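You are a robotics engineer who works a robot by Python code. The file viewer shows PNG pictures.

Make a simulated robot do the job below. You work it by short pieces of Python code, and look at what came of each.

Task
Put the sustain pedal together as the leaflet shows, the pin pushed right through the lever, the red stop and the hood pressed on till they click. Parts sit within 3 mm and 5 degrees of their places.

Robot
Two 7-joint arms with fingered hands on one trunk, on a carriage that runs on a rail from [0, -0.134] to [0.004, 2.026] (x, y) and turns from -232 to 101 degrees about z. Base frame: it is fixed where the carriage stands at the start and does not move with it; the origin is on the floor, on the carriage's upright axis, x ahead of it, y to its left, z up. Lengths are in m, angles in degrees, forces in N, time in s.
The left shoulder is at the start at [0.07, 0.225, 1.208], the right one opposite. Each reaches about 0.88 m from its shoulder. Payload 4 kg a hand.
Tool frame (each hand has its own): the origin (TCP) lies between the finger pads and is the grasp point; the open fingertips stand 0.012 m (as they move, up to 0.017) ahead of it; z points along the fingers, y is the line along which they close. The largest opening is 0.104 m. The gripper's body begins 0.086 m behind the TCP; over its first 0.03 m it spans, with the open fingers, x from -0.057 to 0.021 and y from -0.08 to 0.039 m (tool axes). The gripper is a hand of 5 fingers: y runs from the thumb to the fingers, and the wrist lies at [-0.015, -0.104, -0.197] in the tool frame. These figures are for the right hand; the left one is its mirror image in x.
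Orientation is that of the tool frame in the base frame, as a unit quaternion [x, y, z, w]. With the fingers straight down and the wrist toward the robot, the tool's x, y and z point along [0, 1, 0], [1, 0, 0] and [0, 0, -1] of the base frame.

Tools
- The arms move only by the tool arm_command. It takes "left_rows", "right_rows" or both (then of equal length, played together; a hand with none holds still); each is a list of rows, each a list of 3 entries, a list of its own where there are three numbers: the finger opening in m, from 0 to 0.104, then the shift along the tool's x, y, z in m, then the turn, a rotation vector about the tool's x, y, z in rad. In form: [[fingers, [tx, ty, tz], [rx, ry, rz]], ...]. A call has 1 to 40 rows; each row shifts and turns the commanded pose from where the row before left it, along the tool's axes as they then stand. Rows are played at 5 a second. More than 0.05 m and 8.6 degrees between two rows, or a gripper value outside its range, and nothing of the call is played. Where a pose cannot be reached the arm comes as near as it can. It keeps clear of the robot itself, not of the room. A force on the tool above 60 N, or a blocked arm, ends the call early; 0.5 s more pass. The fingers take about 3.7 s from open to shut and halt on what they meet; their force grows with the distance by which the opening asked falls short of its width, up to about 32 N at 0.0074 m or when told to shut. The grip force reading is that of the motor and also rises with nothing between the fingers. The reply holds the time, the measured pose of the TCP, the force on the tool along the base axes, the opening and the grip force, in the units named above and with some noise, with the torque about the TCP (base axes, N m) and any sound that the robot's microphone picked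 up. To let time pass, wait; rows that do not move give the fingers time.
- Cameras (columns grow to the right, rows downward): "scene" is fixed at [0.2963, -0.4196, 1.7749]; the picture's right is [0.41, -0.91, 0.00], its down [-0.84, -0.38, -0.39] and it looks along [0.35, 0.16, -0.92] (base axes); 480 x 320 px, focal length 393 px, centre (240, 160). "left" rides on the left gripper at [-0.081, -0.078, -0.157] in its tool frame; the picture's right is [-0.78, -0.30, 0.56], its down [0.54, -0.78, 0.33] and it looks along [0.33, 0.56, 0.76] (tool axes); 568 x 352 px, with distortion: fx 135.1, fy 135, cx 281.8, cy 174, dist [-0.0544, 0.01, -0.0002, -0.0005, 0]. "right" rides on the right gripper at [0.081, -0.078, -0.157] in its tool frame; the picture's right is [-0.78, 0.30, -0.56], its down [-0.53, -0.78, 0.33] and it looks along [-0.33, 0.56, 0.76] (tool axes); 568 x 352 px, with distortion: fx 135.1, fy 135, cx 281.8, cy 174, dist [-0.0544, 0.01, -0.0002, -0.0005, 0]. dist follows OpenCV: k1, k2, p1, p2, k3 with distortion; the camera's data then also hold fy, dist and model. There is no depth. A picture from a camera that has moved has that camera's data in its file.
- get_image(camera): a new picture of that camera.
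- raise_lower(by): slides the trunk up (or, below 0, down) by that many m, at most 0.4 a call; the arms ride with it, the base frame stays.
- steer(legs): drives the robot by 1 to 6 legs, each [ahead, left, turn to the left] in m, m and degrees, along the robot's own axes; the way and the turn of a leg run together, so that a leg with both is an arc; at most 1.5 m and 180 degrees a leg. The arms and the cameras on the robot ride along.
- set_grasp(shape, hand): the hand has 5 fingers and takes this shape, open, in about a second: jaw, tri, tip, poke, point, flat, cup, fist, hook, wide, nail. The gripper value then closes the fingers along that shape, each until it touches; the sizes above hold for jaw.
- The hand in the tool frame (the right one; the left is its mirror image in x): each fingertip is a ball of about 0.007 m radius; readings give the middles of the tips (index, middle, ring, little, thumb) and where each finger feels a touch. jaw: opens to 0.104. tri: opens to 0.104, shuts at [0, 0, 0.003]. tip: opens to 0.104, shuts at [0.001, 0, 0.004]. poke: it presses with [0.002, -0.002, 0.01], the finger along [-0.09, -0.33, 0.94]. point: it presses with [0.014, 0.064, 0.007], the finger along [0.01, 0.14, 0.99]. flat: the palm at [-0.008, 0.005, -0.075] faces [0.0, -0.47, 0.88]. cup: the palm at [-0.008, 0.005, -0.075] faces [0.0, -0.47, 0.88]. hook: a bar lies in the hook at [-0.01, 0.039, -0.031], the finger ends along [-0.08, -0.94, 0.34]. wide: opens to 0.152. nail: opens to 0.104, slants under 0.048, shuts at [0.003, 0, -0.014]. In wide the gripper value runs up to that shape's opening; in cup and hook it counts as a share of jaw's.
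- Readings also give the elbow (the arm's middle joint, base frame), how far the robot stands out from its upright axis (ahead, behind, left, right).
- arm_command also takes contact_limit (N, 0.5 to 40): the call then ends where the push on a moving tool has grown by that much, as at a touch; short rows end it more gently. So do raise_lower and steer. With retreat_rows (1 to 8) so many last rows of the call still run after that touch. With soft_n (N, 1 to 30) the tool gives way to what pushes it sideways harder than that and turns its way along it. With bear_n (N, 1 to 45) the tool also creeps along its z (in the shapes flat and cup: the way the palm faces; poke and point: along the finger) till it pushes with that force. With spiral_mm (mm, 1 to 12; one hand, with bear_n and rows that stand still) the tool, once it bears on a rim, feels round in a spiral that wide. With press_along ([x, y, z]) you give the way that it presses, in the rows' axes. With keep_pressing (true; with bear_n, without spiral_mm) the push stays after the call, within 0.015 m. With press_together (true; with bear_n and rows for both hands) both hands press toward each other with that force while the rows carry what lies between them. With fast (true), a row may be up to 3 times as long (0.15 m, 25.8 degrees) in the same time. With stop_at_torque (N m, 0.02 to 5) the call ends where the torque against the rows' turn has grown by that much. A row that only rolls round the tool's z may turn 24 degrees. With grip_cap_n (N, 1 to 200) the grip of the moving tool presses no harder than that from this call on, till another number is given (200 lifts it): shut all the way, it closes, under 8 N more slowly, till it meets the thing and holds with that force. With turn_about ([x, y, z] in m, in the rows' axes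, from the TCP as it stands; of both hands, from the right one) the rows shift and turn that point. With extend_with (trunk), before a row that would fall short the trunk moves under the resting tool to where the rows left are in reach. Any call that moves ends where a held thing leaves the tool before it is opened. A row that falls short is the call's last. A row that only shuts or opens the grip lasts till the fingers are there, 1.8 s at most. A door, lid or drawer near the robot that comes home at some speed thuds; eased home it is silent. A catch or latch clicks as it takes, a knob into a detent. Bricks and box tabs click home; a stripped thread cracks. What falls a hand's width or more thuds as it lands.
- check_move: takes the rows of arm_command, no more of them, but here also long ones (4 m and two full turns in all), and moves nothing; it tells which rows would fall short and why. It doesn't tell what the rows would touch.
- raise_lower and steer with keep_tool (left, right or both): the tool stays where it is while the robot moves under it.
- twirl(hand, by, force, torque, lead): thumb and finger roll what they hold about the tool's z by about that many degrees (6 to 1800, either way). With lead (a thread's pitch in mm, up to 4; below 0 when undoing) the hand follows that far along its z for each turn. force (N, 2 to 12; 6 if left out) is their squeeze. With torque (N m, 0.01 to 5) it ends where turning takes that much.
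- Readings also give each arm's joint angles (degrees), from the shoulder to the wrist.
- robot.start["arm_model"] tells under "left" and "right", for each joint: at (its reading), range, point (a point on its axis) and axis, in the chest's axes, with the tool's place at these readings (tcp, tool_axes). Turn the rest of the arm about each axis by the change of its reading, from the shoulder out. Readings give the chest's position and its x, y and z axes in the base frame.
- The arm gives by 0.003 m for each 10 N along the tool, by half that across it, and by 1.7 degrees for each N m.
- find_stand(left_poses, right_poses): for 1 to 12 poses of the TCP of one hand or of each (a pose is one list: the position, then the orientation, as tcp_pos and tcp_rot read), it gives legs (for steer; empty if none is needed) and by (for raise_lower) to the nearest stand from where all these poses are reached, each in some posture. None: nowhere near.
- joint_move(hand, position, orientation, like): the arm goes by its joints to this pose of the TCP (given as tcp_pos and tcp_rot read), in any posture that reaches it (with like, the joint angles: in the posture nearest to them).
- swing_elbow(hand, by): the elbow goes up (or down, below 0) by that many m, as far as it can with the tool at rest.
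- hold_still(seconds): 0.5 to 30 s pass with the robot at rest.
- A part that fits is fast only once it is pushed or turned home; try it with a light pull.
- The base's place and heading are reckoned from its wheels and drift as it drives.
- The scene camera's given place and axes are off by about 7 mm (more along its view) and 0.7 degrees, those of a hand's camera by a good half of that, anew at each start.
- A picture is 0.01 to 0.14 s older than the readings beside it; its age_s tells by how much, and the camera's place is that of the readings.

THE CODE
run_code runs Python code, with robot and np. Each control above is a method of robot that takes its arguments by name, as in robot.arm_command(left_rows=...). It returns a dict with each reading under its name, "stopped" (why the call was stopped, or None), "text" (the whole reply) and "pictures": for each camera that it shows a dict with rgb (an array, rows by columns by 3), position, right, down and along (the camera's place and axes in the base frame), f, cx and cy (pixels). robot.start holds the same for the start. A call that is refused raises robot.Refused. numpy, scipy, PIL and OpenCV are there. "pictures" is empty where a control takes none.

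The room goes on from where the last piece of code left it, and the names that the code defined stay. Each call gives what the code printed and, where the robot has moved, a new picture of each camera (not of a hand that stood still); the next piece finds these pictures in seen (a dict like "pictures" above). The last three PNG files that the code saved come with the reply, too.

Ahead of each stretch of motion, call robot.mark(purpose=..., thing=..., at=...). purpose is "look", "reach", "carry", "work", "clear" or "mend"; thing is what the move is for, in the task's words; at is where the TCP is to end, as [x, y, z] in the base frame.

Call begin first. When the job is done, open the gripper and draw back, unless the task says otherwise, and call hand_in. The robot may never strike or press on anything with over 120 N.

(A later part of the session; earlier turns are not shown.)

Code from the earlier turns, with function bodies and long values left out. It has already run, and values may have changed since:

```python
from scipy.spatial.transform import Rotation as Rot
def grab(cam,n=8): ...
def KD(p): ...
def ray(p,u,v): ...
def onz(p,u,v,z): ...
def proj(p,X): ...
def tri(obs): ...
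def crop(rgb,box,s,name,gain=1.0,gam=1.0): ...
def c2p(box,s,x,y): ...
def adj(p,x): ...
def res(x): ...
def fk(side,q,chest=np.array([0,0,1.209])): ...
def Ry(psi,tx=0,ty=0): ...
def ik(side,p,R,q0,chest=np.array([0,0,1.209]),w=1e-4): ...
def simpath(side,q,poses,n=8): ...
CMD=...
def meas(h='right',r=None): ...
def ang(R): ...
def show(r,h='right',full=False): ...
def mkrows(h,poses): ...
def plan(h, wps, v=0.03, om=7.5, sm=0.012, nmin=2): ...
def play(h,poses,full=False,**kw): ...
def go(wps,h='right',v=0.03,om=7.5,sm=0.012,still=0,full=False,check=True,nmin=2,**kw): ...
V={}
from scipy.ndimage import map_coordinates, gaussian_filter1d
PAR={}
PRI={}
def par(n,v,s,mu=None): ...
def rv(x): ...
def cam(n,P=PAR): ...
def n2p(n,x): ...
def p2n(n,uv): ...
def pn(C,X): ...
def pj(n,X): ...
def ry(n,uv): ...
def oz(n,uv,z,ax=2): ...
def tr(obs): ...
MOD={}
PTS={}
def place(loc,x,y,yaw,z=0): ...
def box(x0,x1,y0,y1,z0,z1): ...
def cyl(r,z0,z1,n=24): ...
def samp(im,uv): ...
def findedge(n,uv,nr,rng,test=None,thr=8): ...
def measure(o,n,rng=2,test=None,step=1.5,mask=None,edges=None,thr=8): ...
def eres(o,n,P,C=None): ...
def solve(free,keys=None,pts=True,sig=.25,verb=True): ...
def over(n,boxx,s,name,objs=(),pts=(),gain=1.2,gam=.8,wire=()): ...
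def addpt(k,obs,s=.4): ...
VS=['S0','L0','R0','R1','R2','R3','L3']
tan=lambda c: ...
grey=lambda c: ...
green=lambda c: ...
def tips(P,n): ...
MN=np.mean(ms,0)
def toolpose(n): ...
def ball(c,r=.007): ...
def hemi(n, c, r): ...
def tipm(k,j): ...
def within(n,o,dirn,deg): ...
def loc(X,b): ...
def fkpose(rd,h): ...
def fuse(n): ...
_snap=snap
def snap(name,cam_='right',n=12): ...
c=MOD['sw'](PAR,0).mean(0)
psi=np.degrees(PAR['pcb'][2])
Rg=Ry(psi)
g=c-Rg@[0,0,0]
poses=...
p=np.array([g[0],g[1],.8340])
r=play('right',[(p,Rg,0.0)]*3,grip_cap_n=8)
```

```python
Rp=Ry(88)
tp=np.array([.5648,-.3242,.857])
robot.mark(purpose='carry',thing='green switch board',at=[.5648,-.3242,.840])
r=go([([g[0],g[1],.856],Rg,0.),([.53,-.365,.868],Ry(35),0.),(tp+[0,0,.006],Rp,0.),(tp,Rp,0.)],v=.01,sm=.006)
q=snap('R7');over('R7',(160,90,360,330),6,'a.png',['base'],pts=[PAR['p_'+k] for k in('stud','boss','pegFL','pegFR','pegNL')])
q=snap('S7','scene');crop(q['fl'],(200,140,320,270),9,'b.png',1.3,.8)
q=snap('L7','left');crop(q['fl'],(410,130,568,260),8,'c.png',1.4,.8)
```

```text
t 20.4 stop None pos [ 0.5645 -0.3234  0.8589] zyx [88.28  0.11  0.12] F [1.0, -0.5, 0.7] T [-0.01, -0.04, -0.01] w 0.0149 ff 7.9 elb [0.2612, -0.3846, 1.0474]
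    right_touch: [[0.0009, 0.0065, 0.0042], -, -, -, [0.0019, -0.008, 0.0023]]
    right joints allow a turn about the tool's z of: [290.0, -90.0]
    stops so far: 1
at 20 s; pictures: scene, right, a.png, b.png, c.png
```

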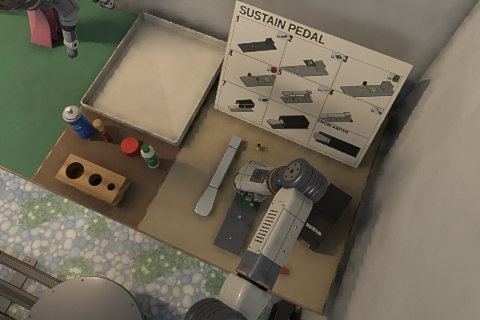

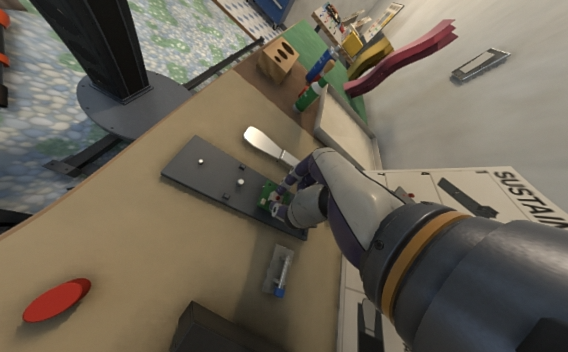

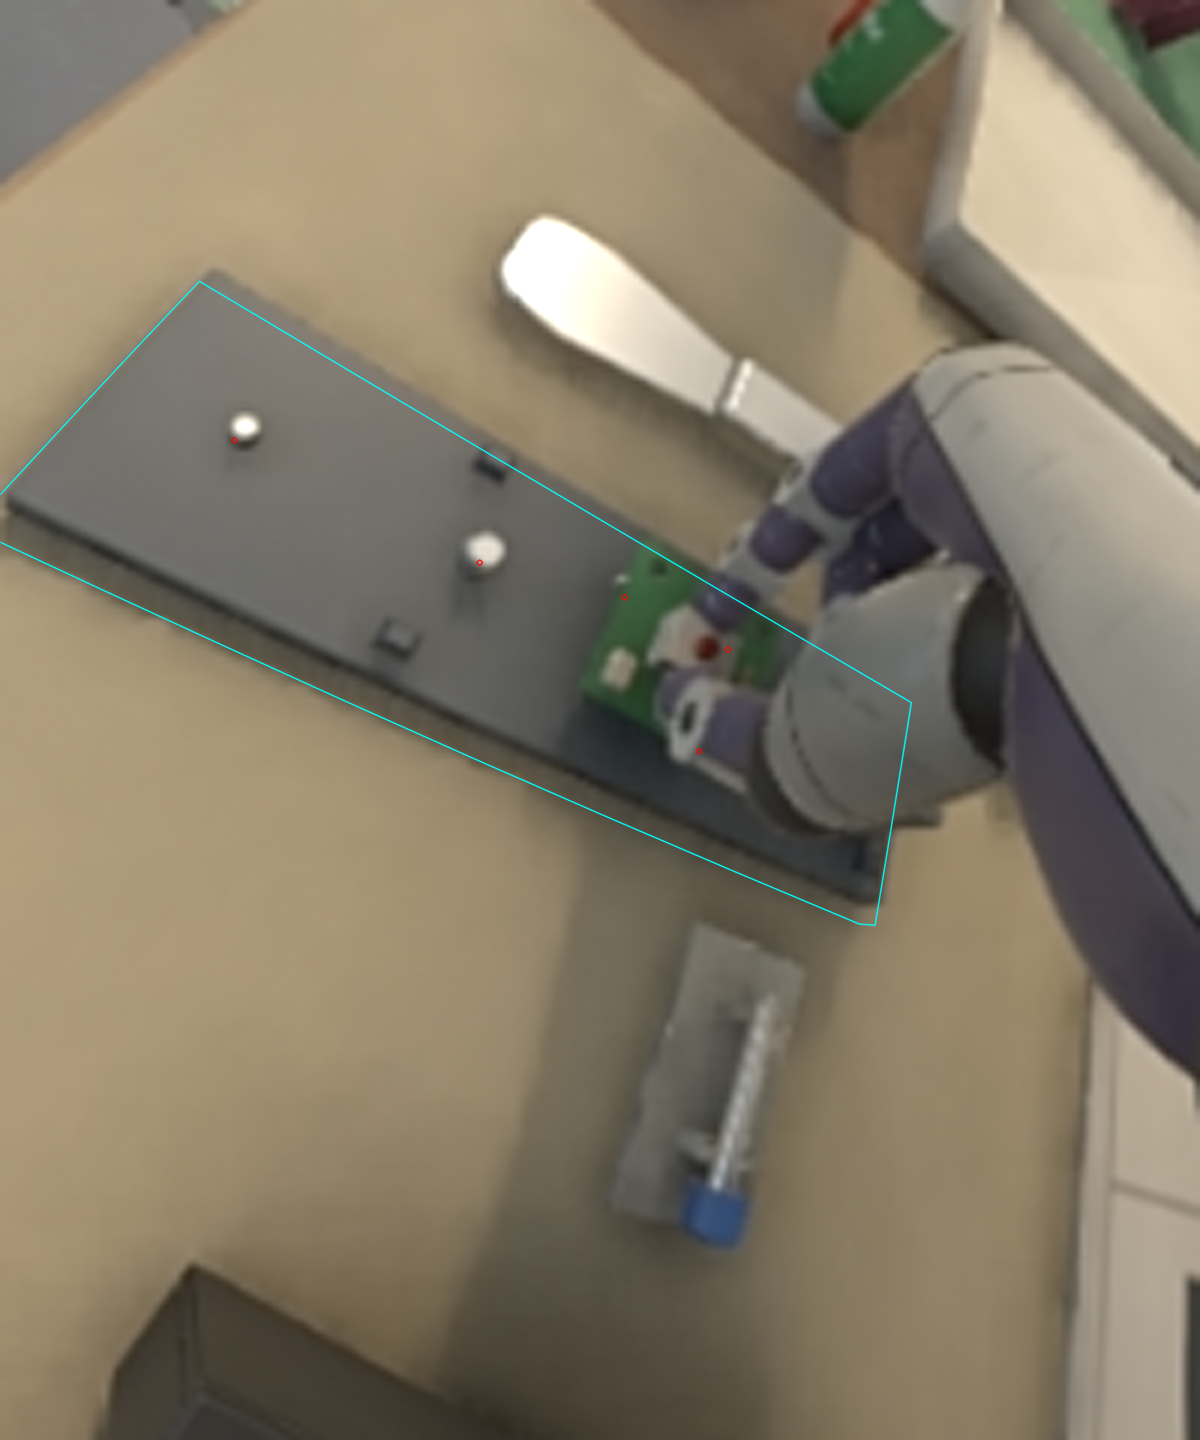

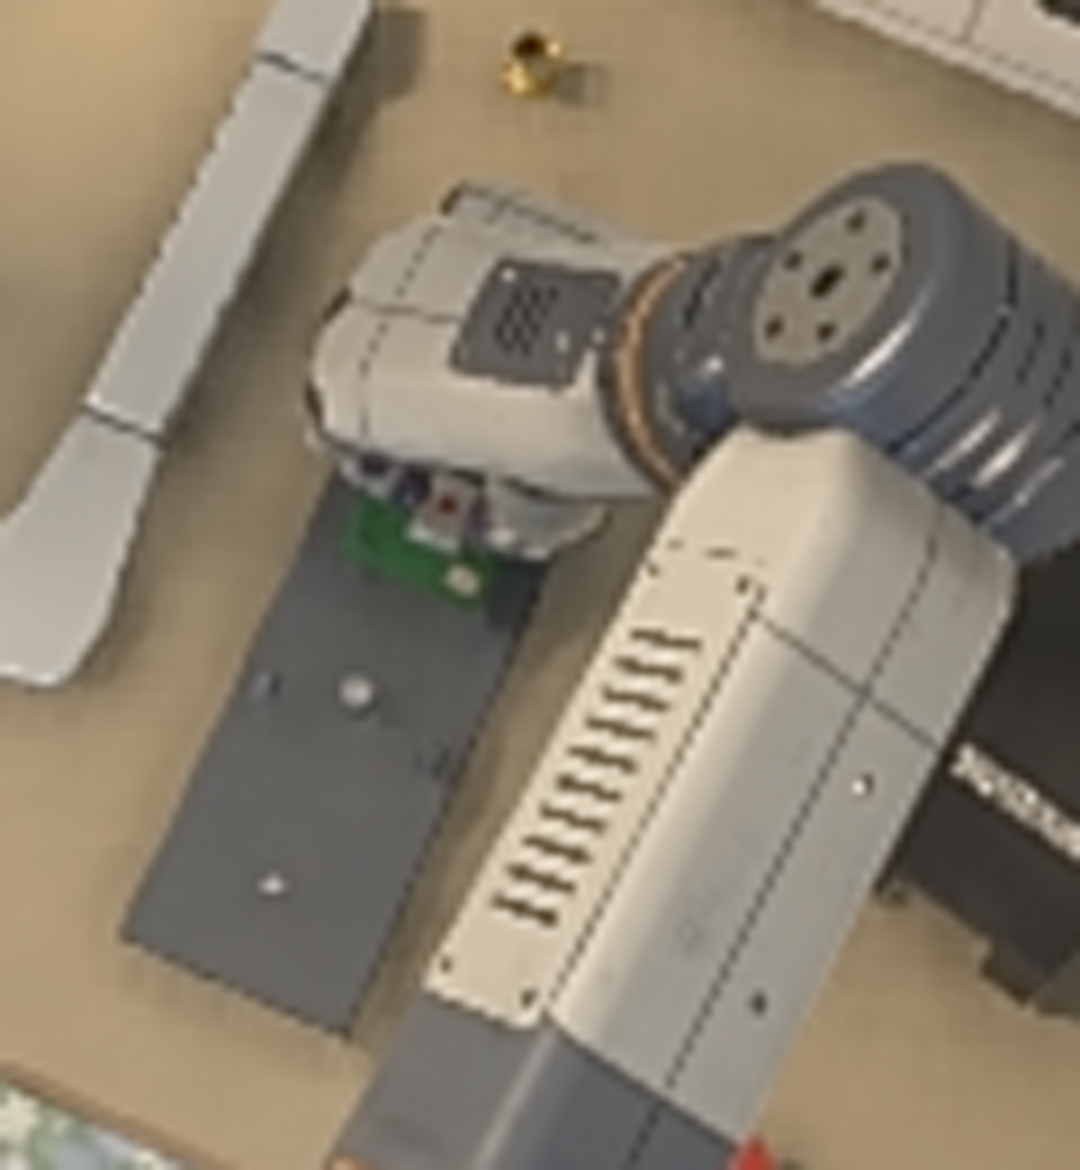

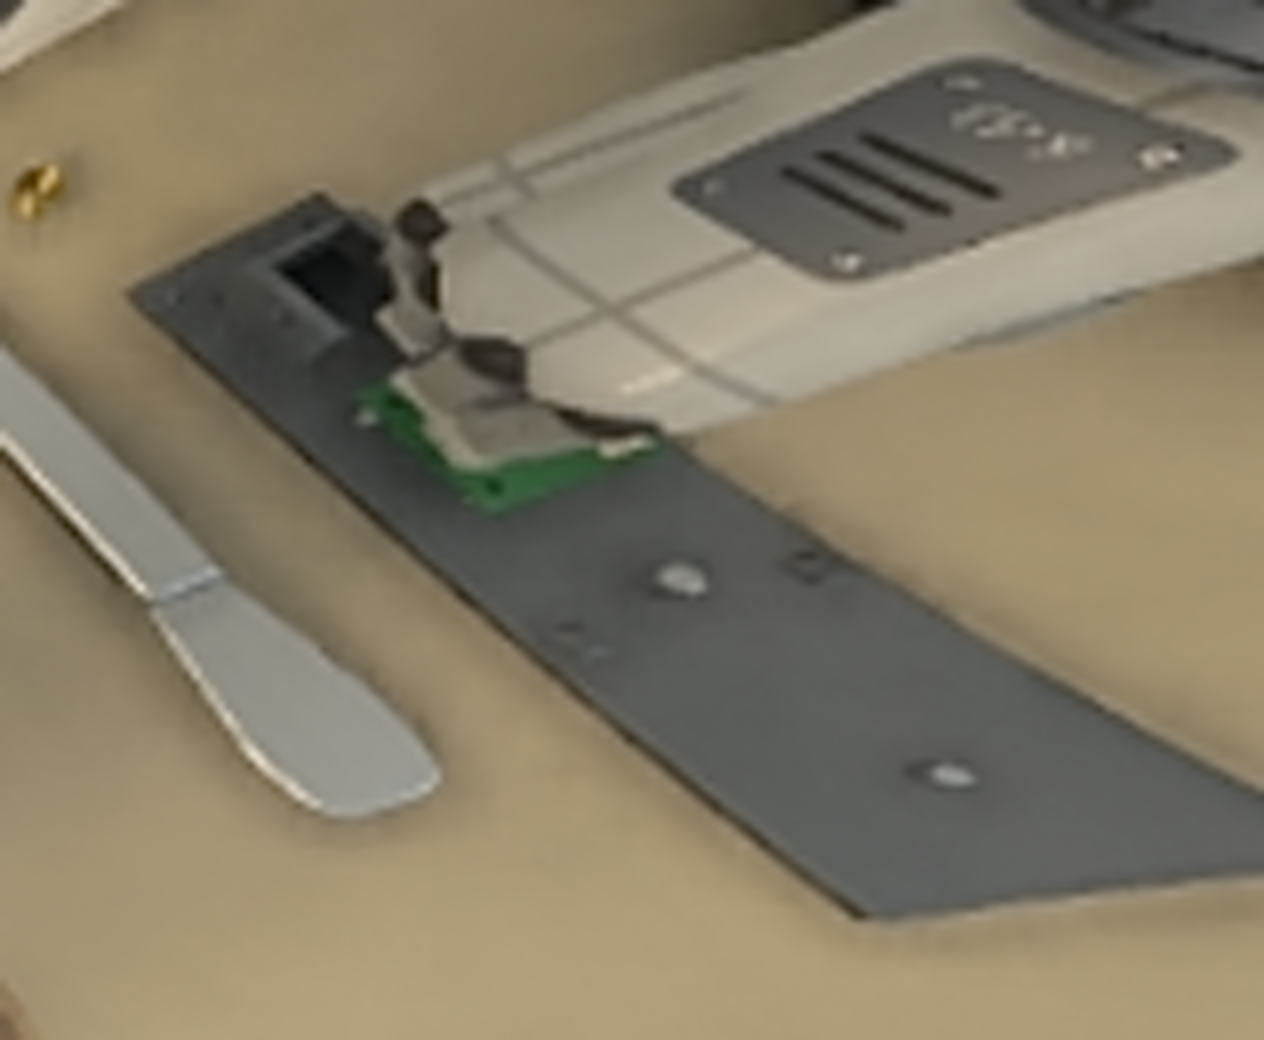

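```python
def blob(n,uv,r=2.2,fn=lambda a:a.mean(-1)):
    im=fn(V[n]['fl']);uv=np.array(uv,float)
    for it in range(4):
        gx,gy=np.meshgrid(np.arange(-r,r+.01,.2),np.arange(-r,r+.01,.2));m=gx**2+gy**2<=r*r
        a=map_coordinates(im,[uv[1]+gy,uv[0]+gx],order=3);lo=np.percentile(a[m],20);w=np.clip(a-(lo+.5*(a[m].max()-lo)),0,None)*m
        uv=uv+[(w*gx).sum()/w.sum(),(w*gy).sum()/w.sum()]
    return uv
def addobs(k,n,uv,s=.3): PTS[k][1].append((n,p2n(n,uv)[0],s))
b5=((140,50),6);b7=((160,90),6)
for k,c,r_ in(('stud',(426,1079),4),('boss',(508,761),5),('pegFL',(512,464),2.5),('pegFR',(638,515),2.5),('pegNL',(474,580),2.5)):
    addobs(k,'R5',blob('R5',c2p(*b5,*c),r_));addobs(k,'R4',blob('R4',pj('R4',PAR['p_'+k])[0],r_))
for k,c,r_ in(('stud',(245,427),4),('boss',(486,549),5)):addobs(k,'R7',blob('R7',c2p(*b7,*c),r_),.2)
addobs('baseNL','R7',c2p(*b7,214,267),.4);addobs('pegNL','R7',c2p(*b7,623,580),.5)
VS+=['R4','R5','R7']
for n in ['R4','R5']:
    measure('pcb',n,2,lambda a,b:green(a) and tan(b))
measure('idx','R4',2,mask=within('R4','idx',[-.7,1],70),step=1)
def mbase(n,rng=2):
    # top edges that face the light; the shadow side only from the right
    C=cam(n)[0];X=MOD['base'](PAR,n)
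    def mk(uv):
        l=loc(oz(n,uv,X[4,2]),PAR['base']);return not(l[1]<-.031 and C[1]>-.36)
    return measure('base',n,rng,lambda a,b:grey(a) and tan(b),mask=mk)
PAR['base'][5]=.004;PRI['base'][0][5]=.004;PRI['base'][1][5]=.0007;PRI['pcb'][1][5]=.0003
for n in VS[:-1]:mbase(n)
ALL=lambda:['m_left','m_right','m_scene','odo','zt','base','pcb','rt','hood','sw']+['v_'+n for n in VS]+['p_'+k for k in PTS if 'p_'+k in PAR]
s=solve(ALL(),verb=False)
for n in VS:mbase(n)
s=solve(ALL())
for n in VS:print(n,PAR['v_'+n].round(4))
over('R7',(150,120,330,260),7,'a.png',['base'],pts=[PAR['p_'+k] for k in('stud','boss','pegFL','pegFR','pegNL')])
```

```text
m_left [ 0.004   0.004   0.0009 -0.0138 -0.0066  0.0002 -0.518   0.3819] +- [0.0015 0.0017 0.0014 0.0021 0.0024 0.0024 0.3055 0.2544]
m_right [ 0.0016 -0.0013  0.0003 -0.0051  0.0045  0.002  -0.3027 -0.9289] +- [0.0003 0.0004 0.0005 0.002  0.0017 0.0018 0.2124 0.2022]
m_scene [-0.003   0.0006 -0.0111 -0.0048  0.0022  0.0039 -0.0001 -0.    ] +- [0.0032 0.0034 0.0018 0.0035 0.0032 0.0023 0.01   0.01  ]
odo [0.0004 0.0007 0.0001] +- [0.0004 0.0005 0.0007]
zt [0.819] +- [0.0007]
base [ 0.5416 -0.3208  0.0006  0.233   0.0694  0.0064] +- [0.0003 0.0003 0.0023 0.0005 0.0002 0.0003]
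pcb [ 0.5015 -0.3999 -0.2926  0.0418  0.0456  0.0022] +- [0.0003 0.0003 0.0035 0.0001 0.0002 0.0002]
rt [0.0068 0.0079] +- [0.0002 0.0001]
hood [ 0.5924 -0.5062 -0.2461  0.1567  0.0638  0.0418] +- [0.0005 0.0005 0.0025 0.0004 0.0002 0.0003]
sw [-0.002   0.002   0.0139  0.0173  0.0108] +- [0.0001 0.0001 0.0002 0.0002 0.0005]
p_stud [ 0.4531 -0.3202  0.8328] +- [0.0003 0.0003 0.0008]
p_boss [ 0.5103 -0.3202  0.8377] +- [0.0003 0.0003 0.0008]
p_btn [ 0.5    -0.3971  0.833 ] +- [0.0004 0.0006 0.0011]
p_pegFL [ 0.5825 -0.305   0.8321] +- [0.0006 0.0004 0.001 ]
p_pegFR [ 0.5819 -0.3351  0.8335] +- [0.0006 0.0004 0.001 ]
p_pegNL [ 0.5493 -0.3052  0.8313] +- [0.0005 0.0003 0.001 ]
p_lfBL [ 0.7683 -0.1272  0.8237] +- [0.0018 0.0012 0.002 ]
p_lfBR [ 0.7574 -0.5476  0.8243] +- [0.0013 0.0012 0.0015]
p_pinhead [ 0.6181 -0.4295  0.8354] +- [0.0007 0.0008 0.0012]
p_baseNL [ 0.4262 -0.2865  0.8232] +- [0.0004 0.0004 0.001 ]
p_baseFL [ 0.657  -0.287   0.8253] +- [0.0009 0.0006 0.0012]
p_pcbA [ 0.5281 -0.3843  0.8206] +- [0.0005 0.0006 0.0012]
p_pcbB [ 0.5148 -0.4279  0.8211] +- [0.0005 0.0007 0.0012]
p_pcbD [ 0.4885 -0.3719  0.8208] +- [0.0004 0.0006 0.0012]
p_lfTL [ 0.913  -0.1339  1.0898] +- [0.0038 0.0016 0.0037]
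p_lfTR [ 0.9021 -0.5507  1.0885] +- [0.0027 0.0014 0.0023]
p_hole3 [ 0.4459 -0.0007  0.8605] +- [0.001  0.0013 0.0018]
p_hole2 [0.4452 0.0465 0.8589] +- [0.0011 0.0015 0.0018]
p_matc [ 0.387  -0.0967  0.8193] +- [0.0008 0.0009 0.0017]
S0 [-0.  0.  0. -0.  0. -0.]
L0 [ 0.0001 -0.0002 -0.0002 -0.0003 -0.0003 -0.0001]
R0 [ 0.0004  0.      0.0002 -0.     -0.0012 -0.0004]
R1 [-0.0003  0.0002 -0.0005  0.0011  0.0009  0.0001]
R2 [ 0.0002  0.0001  0.      0.0005 -0.0008  0.0004]
R3 [ 0.0003  0.0003 -0.     -0.     -0.0001 -0.001 ]
L3 [-0.0001  0.0002  0.0002  0.0005  0.0005  0.0004]
R4 [-0.0005  0.0004  0.0008 -0.0001  0.001   0.0011]
R5 [-0.0003  0.      0.0006 -0.0002 -0.0002 -0.0002]
R7 [ 0.0003 -0.0011 -0.001  -0.0019 -0.0004 -0.0002]
at 20 s; pictures: a.png
```

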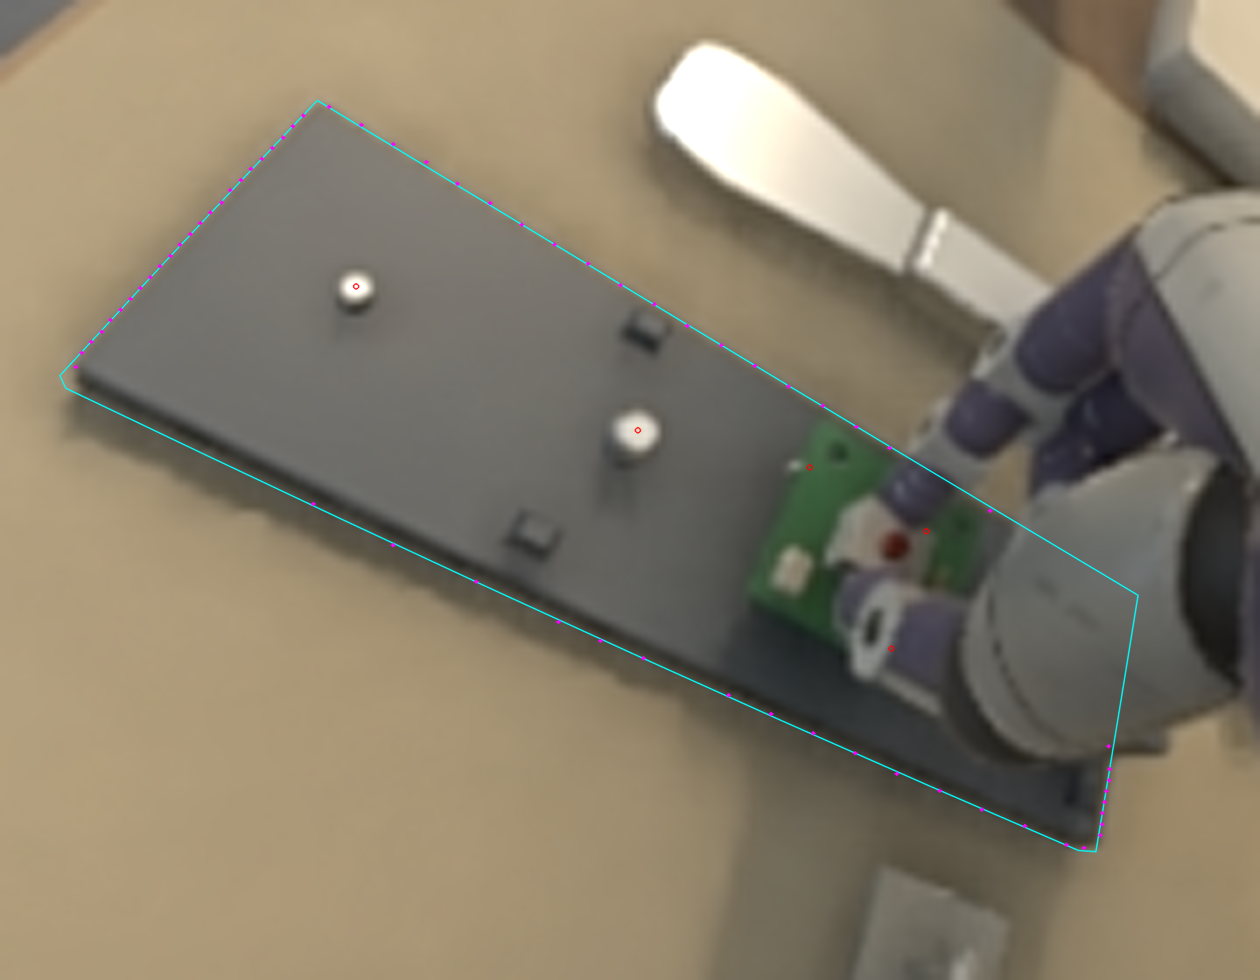

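```python
par('base',[.5416,-.3202,0,.232,.068,.005,.003],[.01,.01,.05,.01,.01,.003,.001])
MOD['base']=lambda P,n:(lambda b:place(box(-b[3]/2,b[3]/2,-b[4]/2,b[4]/2,b[5]-b[6],b[5]),b[0],b[1],b[2],P['zt'][0]))(BP(P,n))
BK={}
def BP(P,n):
    k=BK.get(n);return P['base'] if k is None else np.r_[P[k],P['base'][3:]]
def onbase(P,n,l):
    b=BP(P,n);return place(np.atleast_2d(l),b[0],b[1],b[2],P['zt'][0])
par('feat',[-.0885,.014,-.0313,.019,.024,.013],.005)
FE={'stud':lambda f:[f[0],0,f[1]],'boss':lambda f:[f[2],0,f[3]],'pegFL':lambda f:[f[4]+.017,.015,f[5]],'pegFR':lambda f:[f[4]+.017,-.015,f[5]],'pegNL':lambda f:[f[4]-.017,.015,f[5]]}
for k in FE:
    ob=[(n,x,(.7 if (k.startswith('peg') and n not in('R3','R4','R5')) else s)) for n,x,s in PTS[k][1] if not(k=='pegNL' and n=='R7')]
    PTS[k]=(lambda P,n,k=k:onbase(P,n,FE[k](P['feat'])),ob);PAR.pop('p_'+k)
for k in('baseNL','baseFL','pcbA','pcbB','pcbD'):PTS.pop(k)
def mbase(n,rng=2):
    C=cam(n)[0];X=MOD['base'](PAR,n)
    def mk(uv):
        l=loc(oz(n,uv,X[4,2]),BP(PAR,n));return l[1]>-.030
    a=measure('base',n,rng,lambda a,b:grey(a) and tan(b),mask=mk)
    return a
MOD['baseR']=MOD['base']
def mbaseR(n): return measure('baseR',n,1.3,lambda a,b:abs(a.mean()-b.mean())>8 and grey(max(a,b,key=np.mean)),edges=[(4,5)])
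ALL=lambda:['m_left','m_right','m_scene','odo','zt','base','pcb','rt','hood','sw','feat']+['v_'+n for n in VS]+['p_'+k for k in PTS if 'p_'+k in PAR]
for n in VS:mbase(n)
print(mbaseR('R7'))
s=solve(ALL(),verb=False)
print({k:PAR[k].round(4) for k in('m_right','zt','base','feat','v_R7')})
# held board
def pose6(l,p): return np.array(l)@Rot.from_euler('ZYX',p[3:6]).as_matrix().T+p[:3]
par('hp',[.567,-.3205,.845,np.pi/2,0,0],[.005,.005,.001,.1,.05,.05])
MOD['hp']=lambda P,n:pose6(box(-.0209,.0209,-.0228,.0228,-.002,0),P['hp'])
sw=PAR['sw']
for n in('S7','L7'):
    VS.append(n);mbase(n)
    for k in('stud','boss'):addobs(k,n,blob(n,pj(n,PTS[k][0](PAR,n))[0],2.5 if n=='S7' else 4),.3)
solve(['v_S7','v_L7'],verb=False)
crop(V['R7']['fl'],(245,170,305,230),18,'a.png',1.5,.8)
for it in range(3):
    print([measure('hp',n,2,lambda a,b:green(a) and grey(b) and b.mean()<110 and abs(b[0]-b[1])<4,step=1) for n in('R7','S7','L7')])
    solve(['hp'],[('hp',n) for n in VS],pts=False)
over('R7',(245,170,305,230),18,'b.png',['hp'],gain=1.5)
over('L7',(445,165,505,205),18,'c.png',['hp'],gain=1.5)
```

```text
14
{'m_right': array([ 0.0013, -0.0008,  0.0001, -0.0041,  0.0065,  0.0013, -0.2166, -0.6755]), 'zt': array([0.8199]), 'base': array([ 0.5415, -0.3199,  0.0011,  0.2326,  0.0672,  0.0063,  0.0082]), 'feat': array([-0.0884,  0.0131, -0.0313,  0.0182,  0.024 ,  0.0131]), 'v_R7': array([ 0.0003, -0.0011, -0.0008, -0.0017, -0.0003,  0.0003])}
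[8, 3, 5]
hp [ 0.5658 -0.321   0.8459  1.6182  0.0168 -0.0506] +- [0.0003 0.0003 0.0007 0.0185 0.04   0.0251]
[9, 4, 5]
hp [ 0.5654 -0.3212  0.8456  1.6015 -0.0196 -0.0478] +- [0.0003 0.0003 0.0007 0.0192 0.0415 0.0262]
[9, 4, 4]
hp [ 0.5655 -0.3207  0.8454  1.6077 -0.0261 -0.0412] +- [0.0003 0.0004 0.0007 0.0188 0.0417 0.0259]
at 20 s; pictures: a.png, b.png, c.png
```

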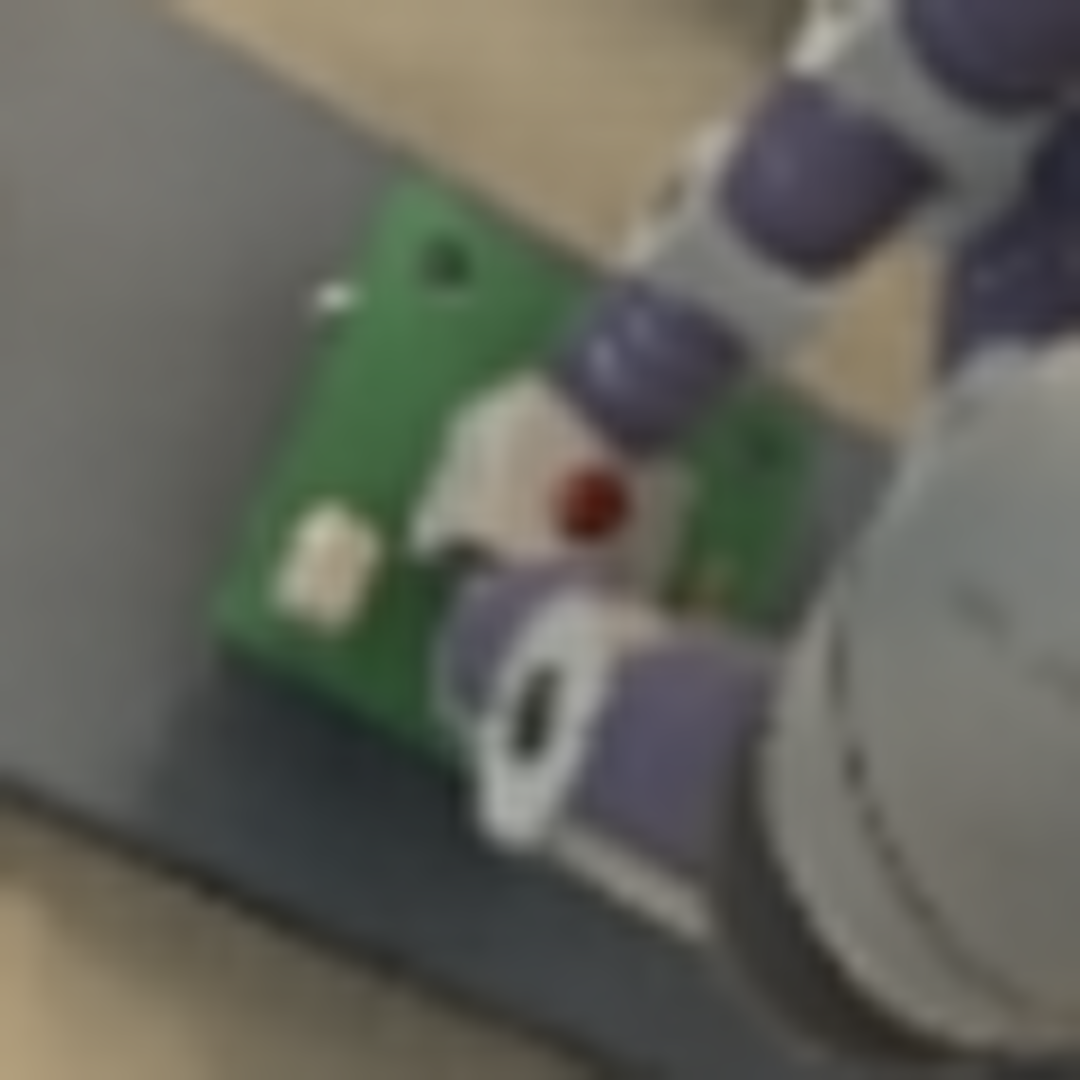

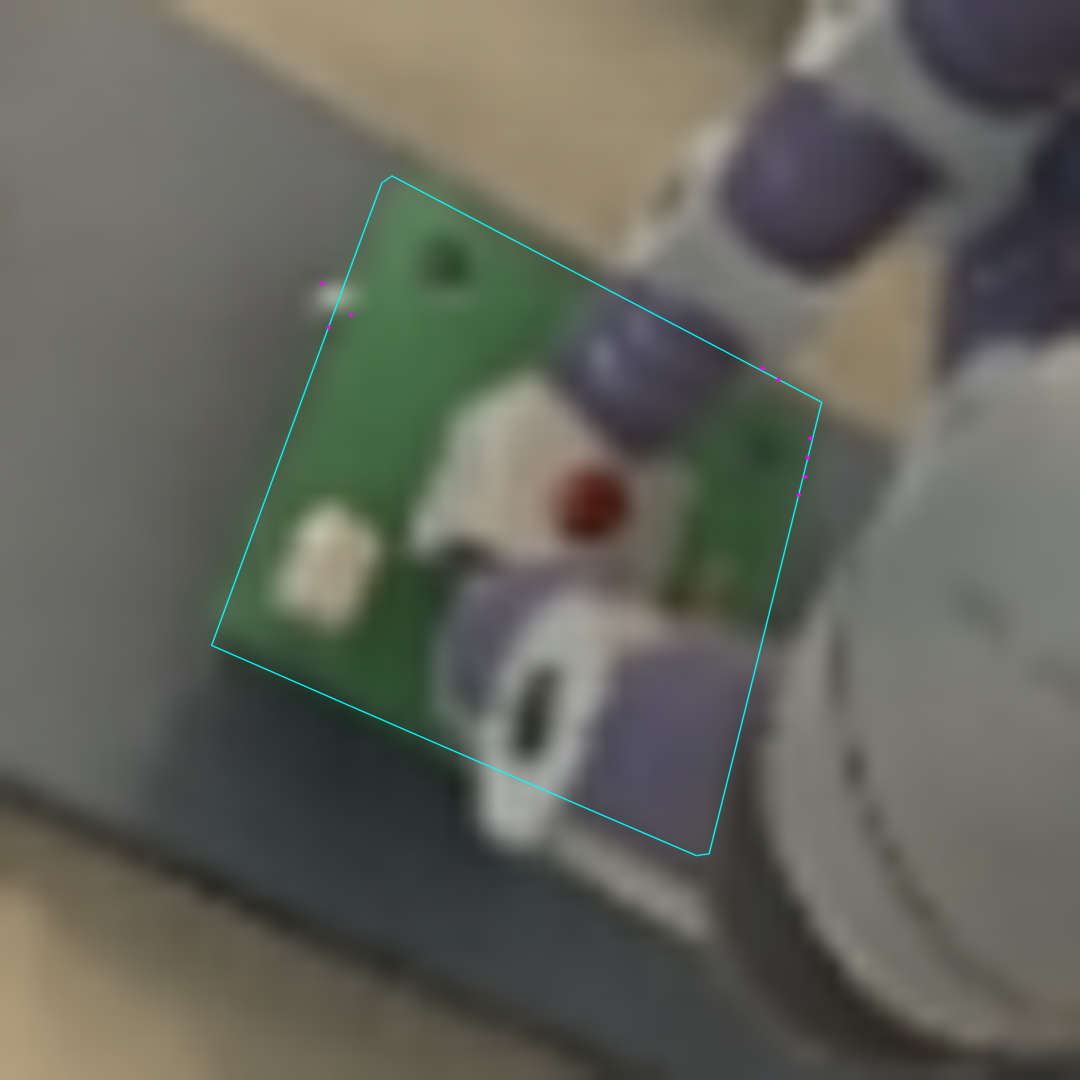

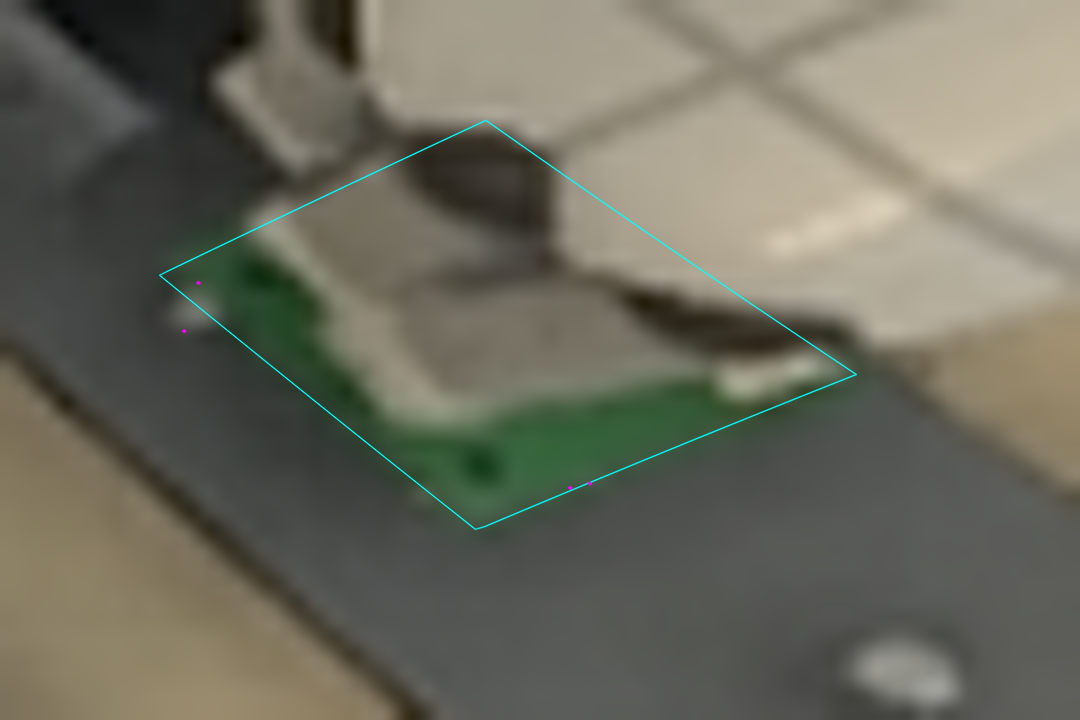

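```python
print('peg pred',(pj('R7',PTS['pegNL'][0](PAR,'R7'))[0]-[245,170]+.5)*18)
PAR['base'][6]=.006
lb=np.r_[loc(PAR['p_btn'],PAR['pcb']),PAR['p_btn'][2]-PAR['zt'][0]-PAR['pcb'][5]]
red=lambda a:a[...,0]-a[...,1]*1.5
X=oz('R5',blob('R5',pj('R5',PAR['p_btn'])[0],3,red),PAR['p_btn'][2]);print(lb,loc(X,PAR['pcb']));lb[:2]=loc(X,PAR['pcb'])
zc=PAR['zt'][0]+PAR['pcb'][5]+.002
lc=np.r_[loc(oz('R5',blob('R5',c2p(*b5,740,914),4.2),zc),PAR['pcb']),.002];print(lc)
bb=((245,170),18)
for k,l,uv in(('hA',[.015,.017,-.001],c2p(*bb,446,262)),('hB',[.015,-.017,-.001],c2p(*bb,763,445)),('hbtn',lb,blob('R7',c2p(*bb,592,505),3,red)),('hcon',lc,blob('R7',c2p(*bb,328,570),4.2))):
    PTS[k]=(lambda P,n,l=l:pose6([l],P['hp']),[('R7',p2n('R7',uv)[0],.2)])
addobs('hA','L7',c2p((445,165),18,481,465),.3);addobs('hbtn','S7',c2p((200,140),9,448,503),.25);addobs('hcon','S7',c2p((200,140),9,462,579),.25)
for it in range(2):
    print([measure('hp',n,1.5,lambda a,b:a[1]>a[0]*1.15 and grey(b) and b.mean()<105,step=1,thr=4) for n in('R7','S7','L7')])
    solve(['hp'],[('hp',n) for n in VS],pts=['hA','hB','hbtn','hcon'],sig=.4)
print('target',onbase(PAR,'R7',[PAR['feat'][4],0,0]),PAR['base'][2]+np.pi/2)
for k in('pegFL','pegFR','pegNL'):
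    print(k,[(n,((pn(cam(n),PTS[k][0](PAR,n))[0]-x)*V[n]['f']).round(1).tolist()) for n,x,s in PTS[k][1]])
over('R5',(205,115,260,160),20,'a.png',[onbase(PAR,'R5',np.array(cyl(.0018,.0063,.0131))+np.r_[FE[k](PAR['feat'])[:2],0]) for k in('pegFL','pegFR','pegNL')],gain=1.8)
```

```text
peg pred [372.51014352 291.72591053]
[-0.00222903  0.00209396  0.01147887] [-0.00192307  0.0024461 ]
[-0.01343123  0.01700147  0.002     ]
[35, 15, 25]
hp [ 0.5653 -0.3207  0.8457  1.5625 -0.0631  0.0222] +- [0.0001 0.0002 0.0003 0.0066 0.0173 0.0133]
[33, 12, 24]
hp [ 0.5653 -0.3208  0.8458  1.5579 -0.0815  0.0149] +- [0.0001 0.0002 0.0003 0.0068 0.0167 0.013 ]
target [[ 0.56546708 -0.31984636  0.81989617]] 1.5719165898236653
pegFL [('S0', [0.1, -0.0]), ('L0', [0.4, -0.0]), ('R0', [0.0, -0.4]), ('R1', [-0.2, 0.2]), ('R2', [0.2, -1.0]), ('R3', [0.2, -0.0]), ('L3', [-0.2, 0.2]), ('R5', [0.3, -0.9]), ('R4', [-0.2, 0.1])]
pegFR [('S0', [0.1, 0.6]), ('L0', [-0.5, 0.2]), ('R0', [0.1, -0.6]), ('R1', [0.2, 0.1]), ('R2', [0.4, 0.1]), ('R3', [0.0, 0.2]), ('L3', [-0.7, 0.2]), ('R5', [-0.4, -0.1]), ('R4', [-0.2, -0.3])]
pegNL [('S0', [-0.1, 0.0]), ('L0', [0.1, 0.3]), ('R0', [0.1, -0.2]), ('R1', [-0.1, -0.8]), ('R2', [-0.2, 0.2]), ('R3', [-0.5, -0.2]), ('L3', [1.0, 0.1]), ('R5', [-0.1, 0.1]), ('R4', [-0.3, 0.2])]
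at 20 s; pictures: a.png
```

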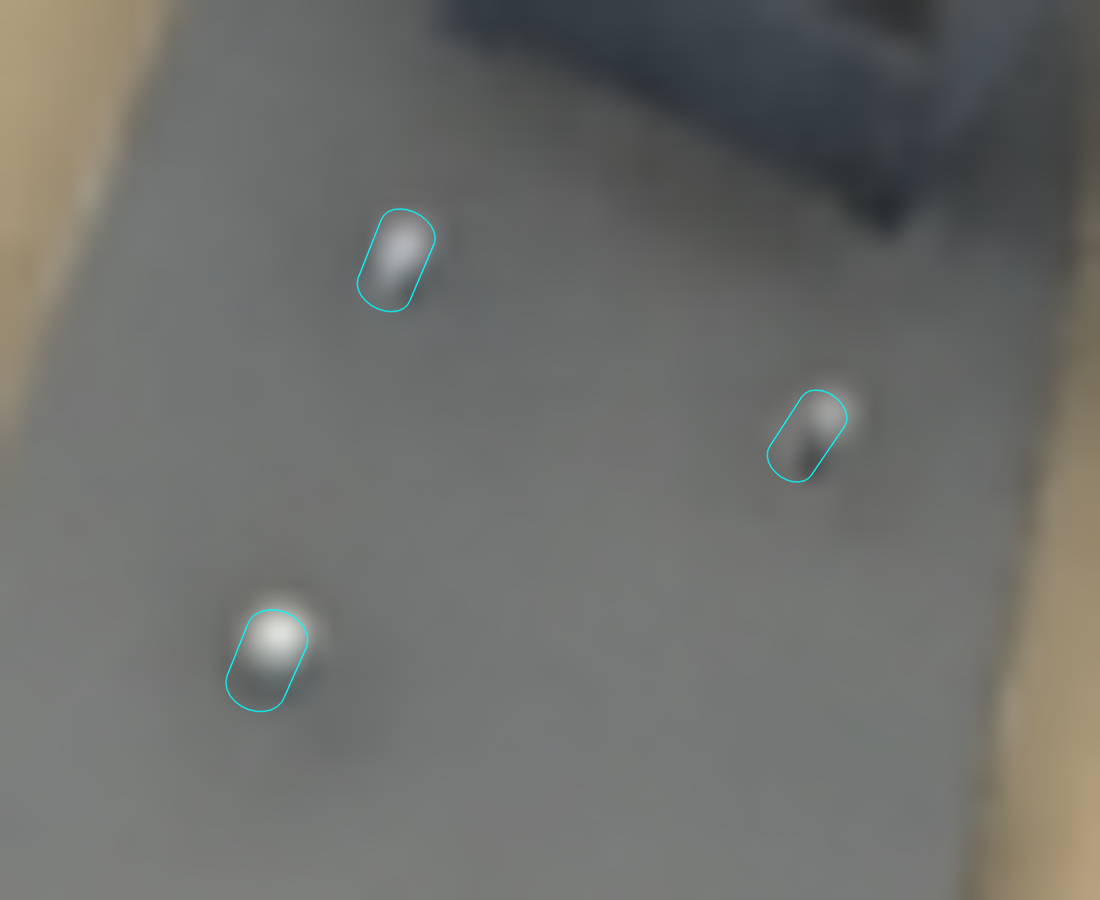

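```python
def corr(c,dR,dt,h='right'):
    p,R,w=CMD[h];return c+dR@(p-c)+np.array(dt),dR@R
dR=rv([0,0,.011])@rv([-.05,0,0])
p,R=corr(PAR['hp'][:3],dR,[-.0001,.0009,-.0085])
r=go([(p,R,0.)],v=.005)
q=snap('R8');snap('S8','scene');snap('L8','left')
def reg(n,feats=('stud','boss'),right=False):
    if n not in VS:VS.append(n)
    cam(n)
    for k in feats:
        X=PTS[k][0](PAR,n);sc=V[n]['f']/((X[0]-cam(n)[0])@cam(n)[1][:,2])
        addobs(k,n,blob(n,pj(n,X)[0],max(2.5,sc*(.0045 if k=='stud' else .0062))),.25)
    for it in range(2):
        mbase(n,2.5 if it==0 else 1.5)
        if right and it:mbaseR(n)
        solve(['v_'+n],[('base',n),('baseR',n)],pts=list(feats) or False,verb=False)
    print(n,PAR['v_'+n].round(4))
reg('R8',right=True);reg('S8');reg('L8')
def carry(X,n0,n1):
    a,b=cam(n0),cam(n1);return (np.atleast_2d(X)-a[0])@a[1]@b[1].T+b[0]
hs=[[.015,.017,-.001],[.015,-.017,-.001],[-.015,-.017,-.001]]
print(carry(pose6(hs,PAR['hp']),'R7','R8').round(4));print(np.round([PTS[k][0](PAR,'R8')[0] for k in('pegNL','pegFL','pegFR')],4))
X=carry(MOD['hp'](PAR,0),'R7','R8');pp=[PTS[k][0](PAR,'R8')[0] for k in('pegNL','pegFL','pegFR')]
over('R8',(235,170,305,230),16,'a.png',[X],pts=pp,gain=1.5)
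over('L8',(445,165,505,205),18,'b.png',[X],pts=pp,gain=1.5)
over('S8',(225,180,275,225),20,'c.png',[X],pts=pp,gain=1.5)
```

```text
t 21.6 stop None pos [ 0.5652 -0.3211  0.8504] zyx [88.73 -0.2  -2.87] F [0.3, 0.7, -0.2] T [-0.04, 0.0, -0.02] w 0.0149 ff 8.0 elb [0.259, -0.3862, 1.0433]
    right_touch: [[0.0005, 0.0066, 0.0044], -, -, -, [0.0032, -0.0081, 0.0027]]
    right joints allow a turn about the tool's z of: [290.0, -90.0]
    stops so far: 1
R8 [ 0.0001 -0.0011 -0.0002 -0.0011  0.0002  0.0002]
S8 [-0.      0.      0.0001  0.0001 -0.0002 -0.0001]
L8 [-0.0001  0.      0.0001 -0.0002  0.0006  0.0001]
[[ 0.5488 -0.3044  0.8371]
 [ 0.5828 -0.3045  0.8367]
 [ 0.5826 -0.3345  0.8358]]
[[ 0.5485 -0.3049  0.833 ]
 [ 0.5825 -0.3048  0.833 ]
 [ 0.5825 -0.3348  0.833 ]]
at 22 s; pictures: scene, right, a.png, b.png, c.png
```

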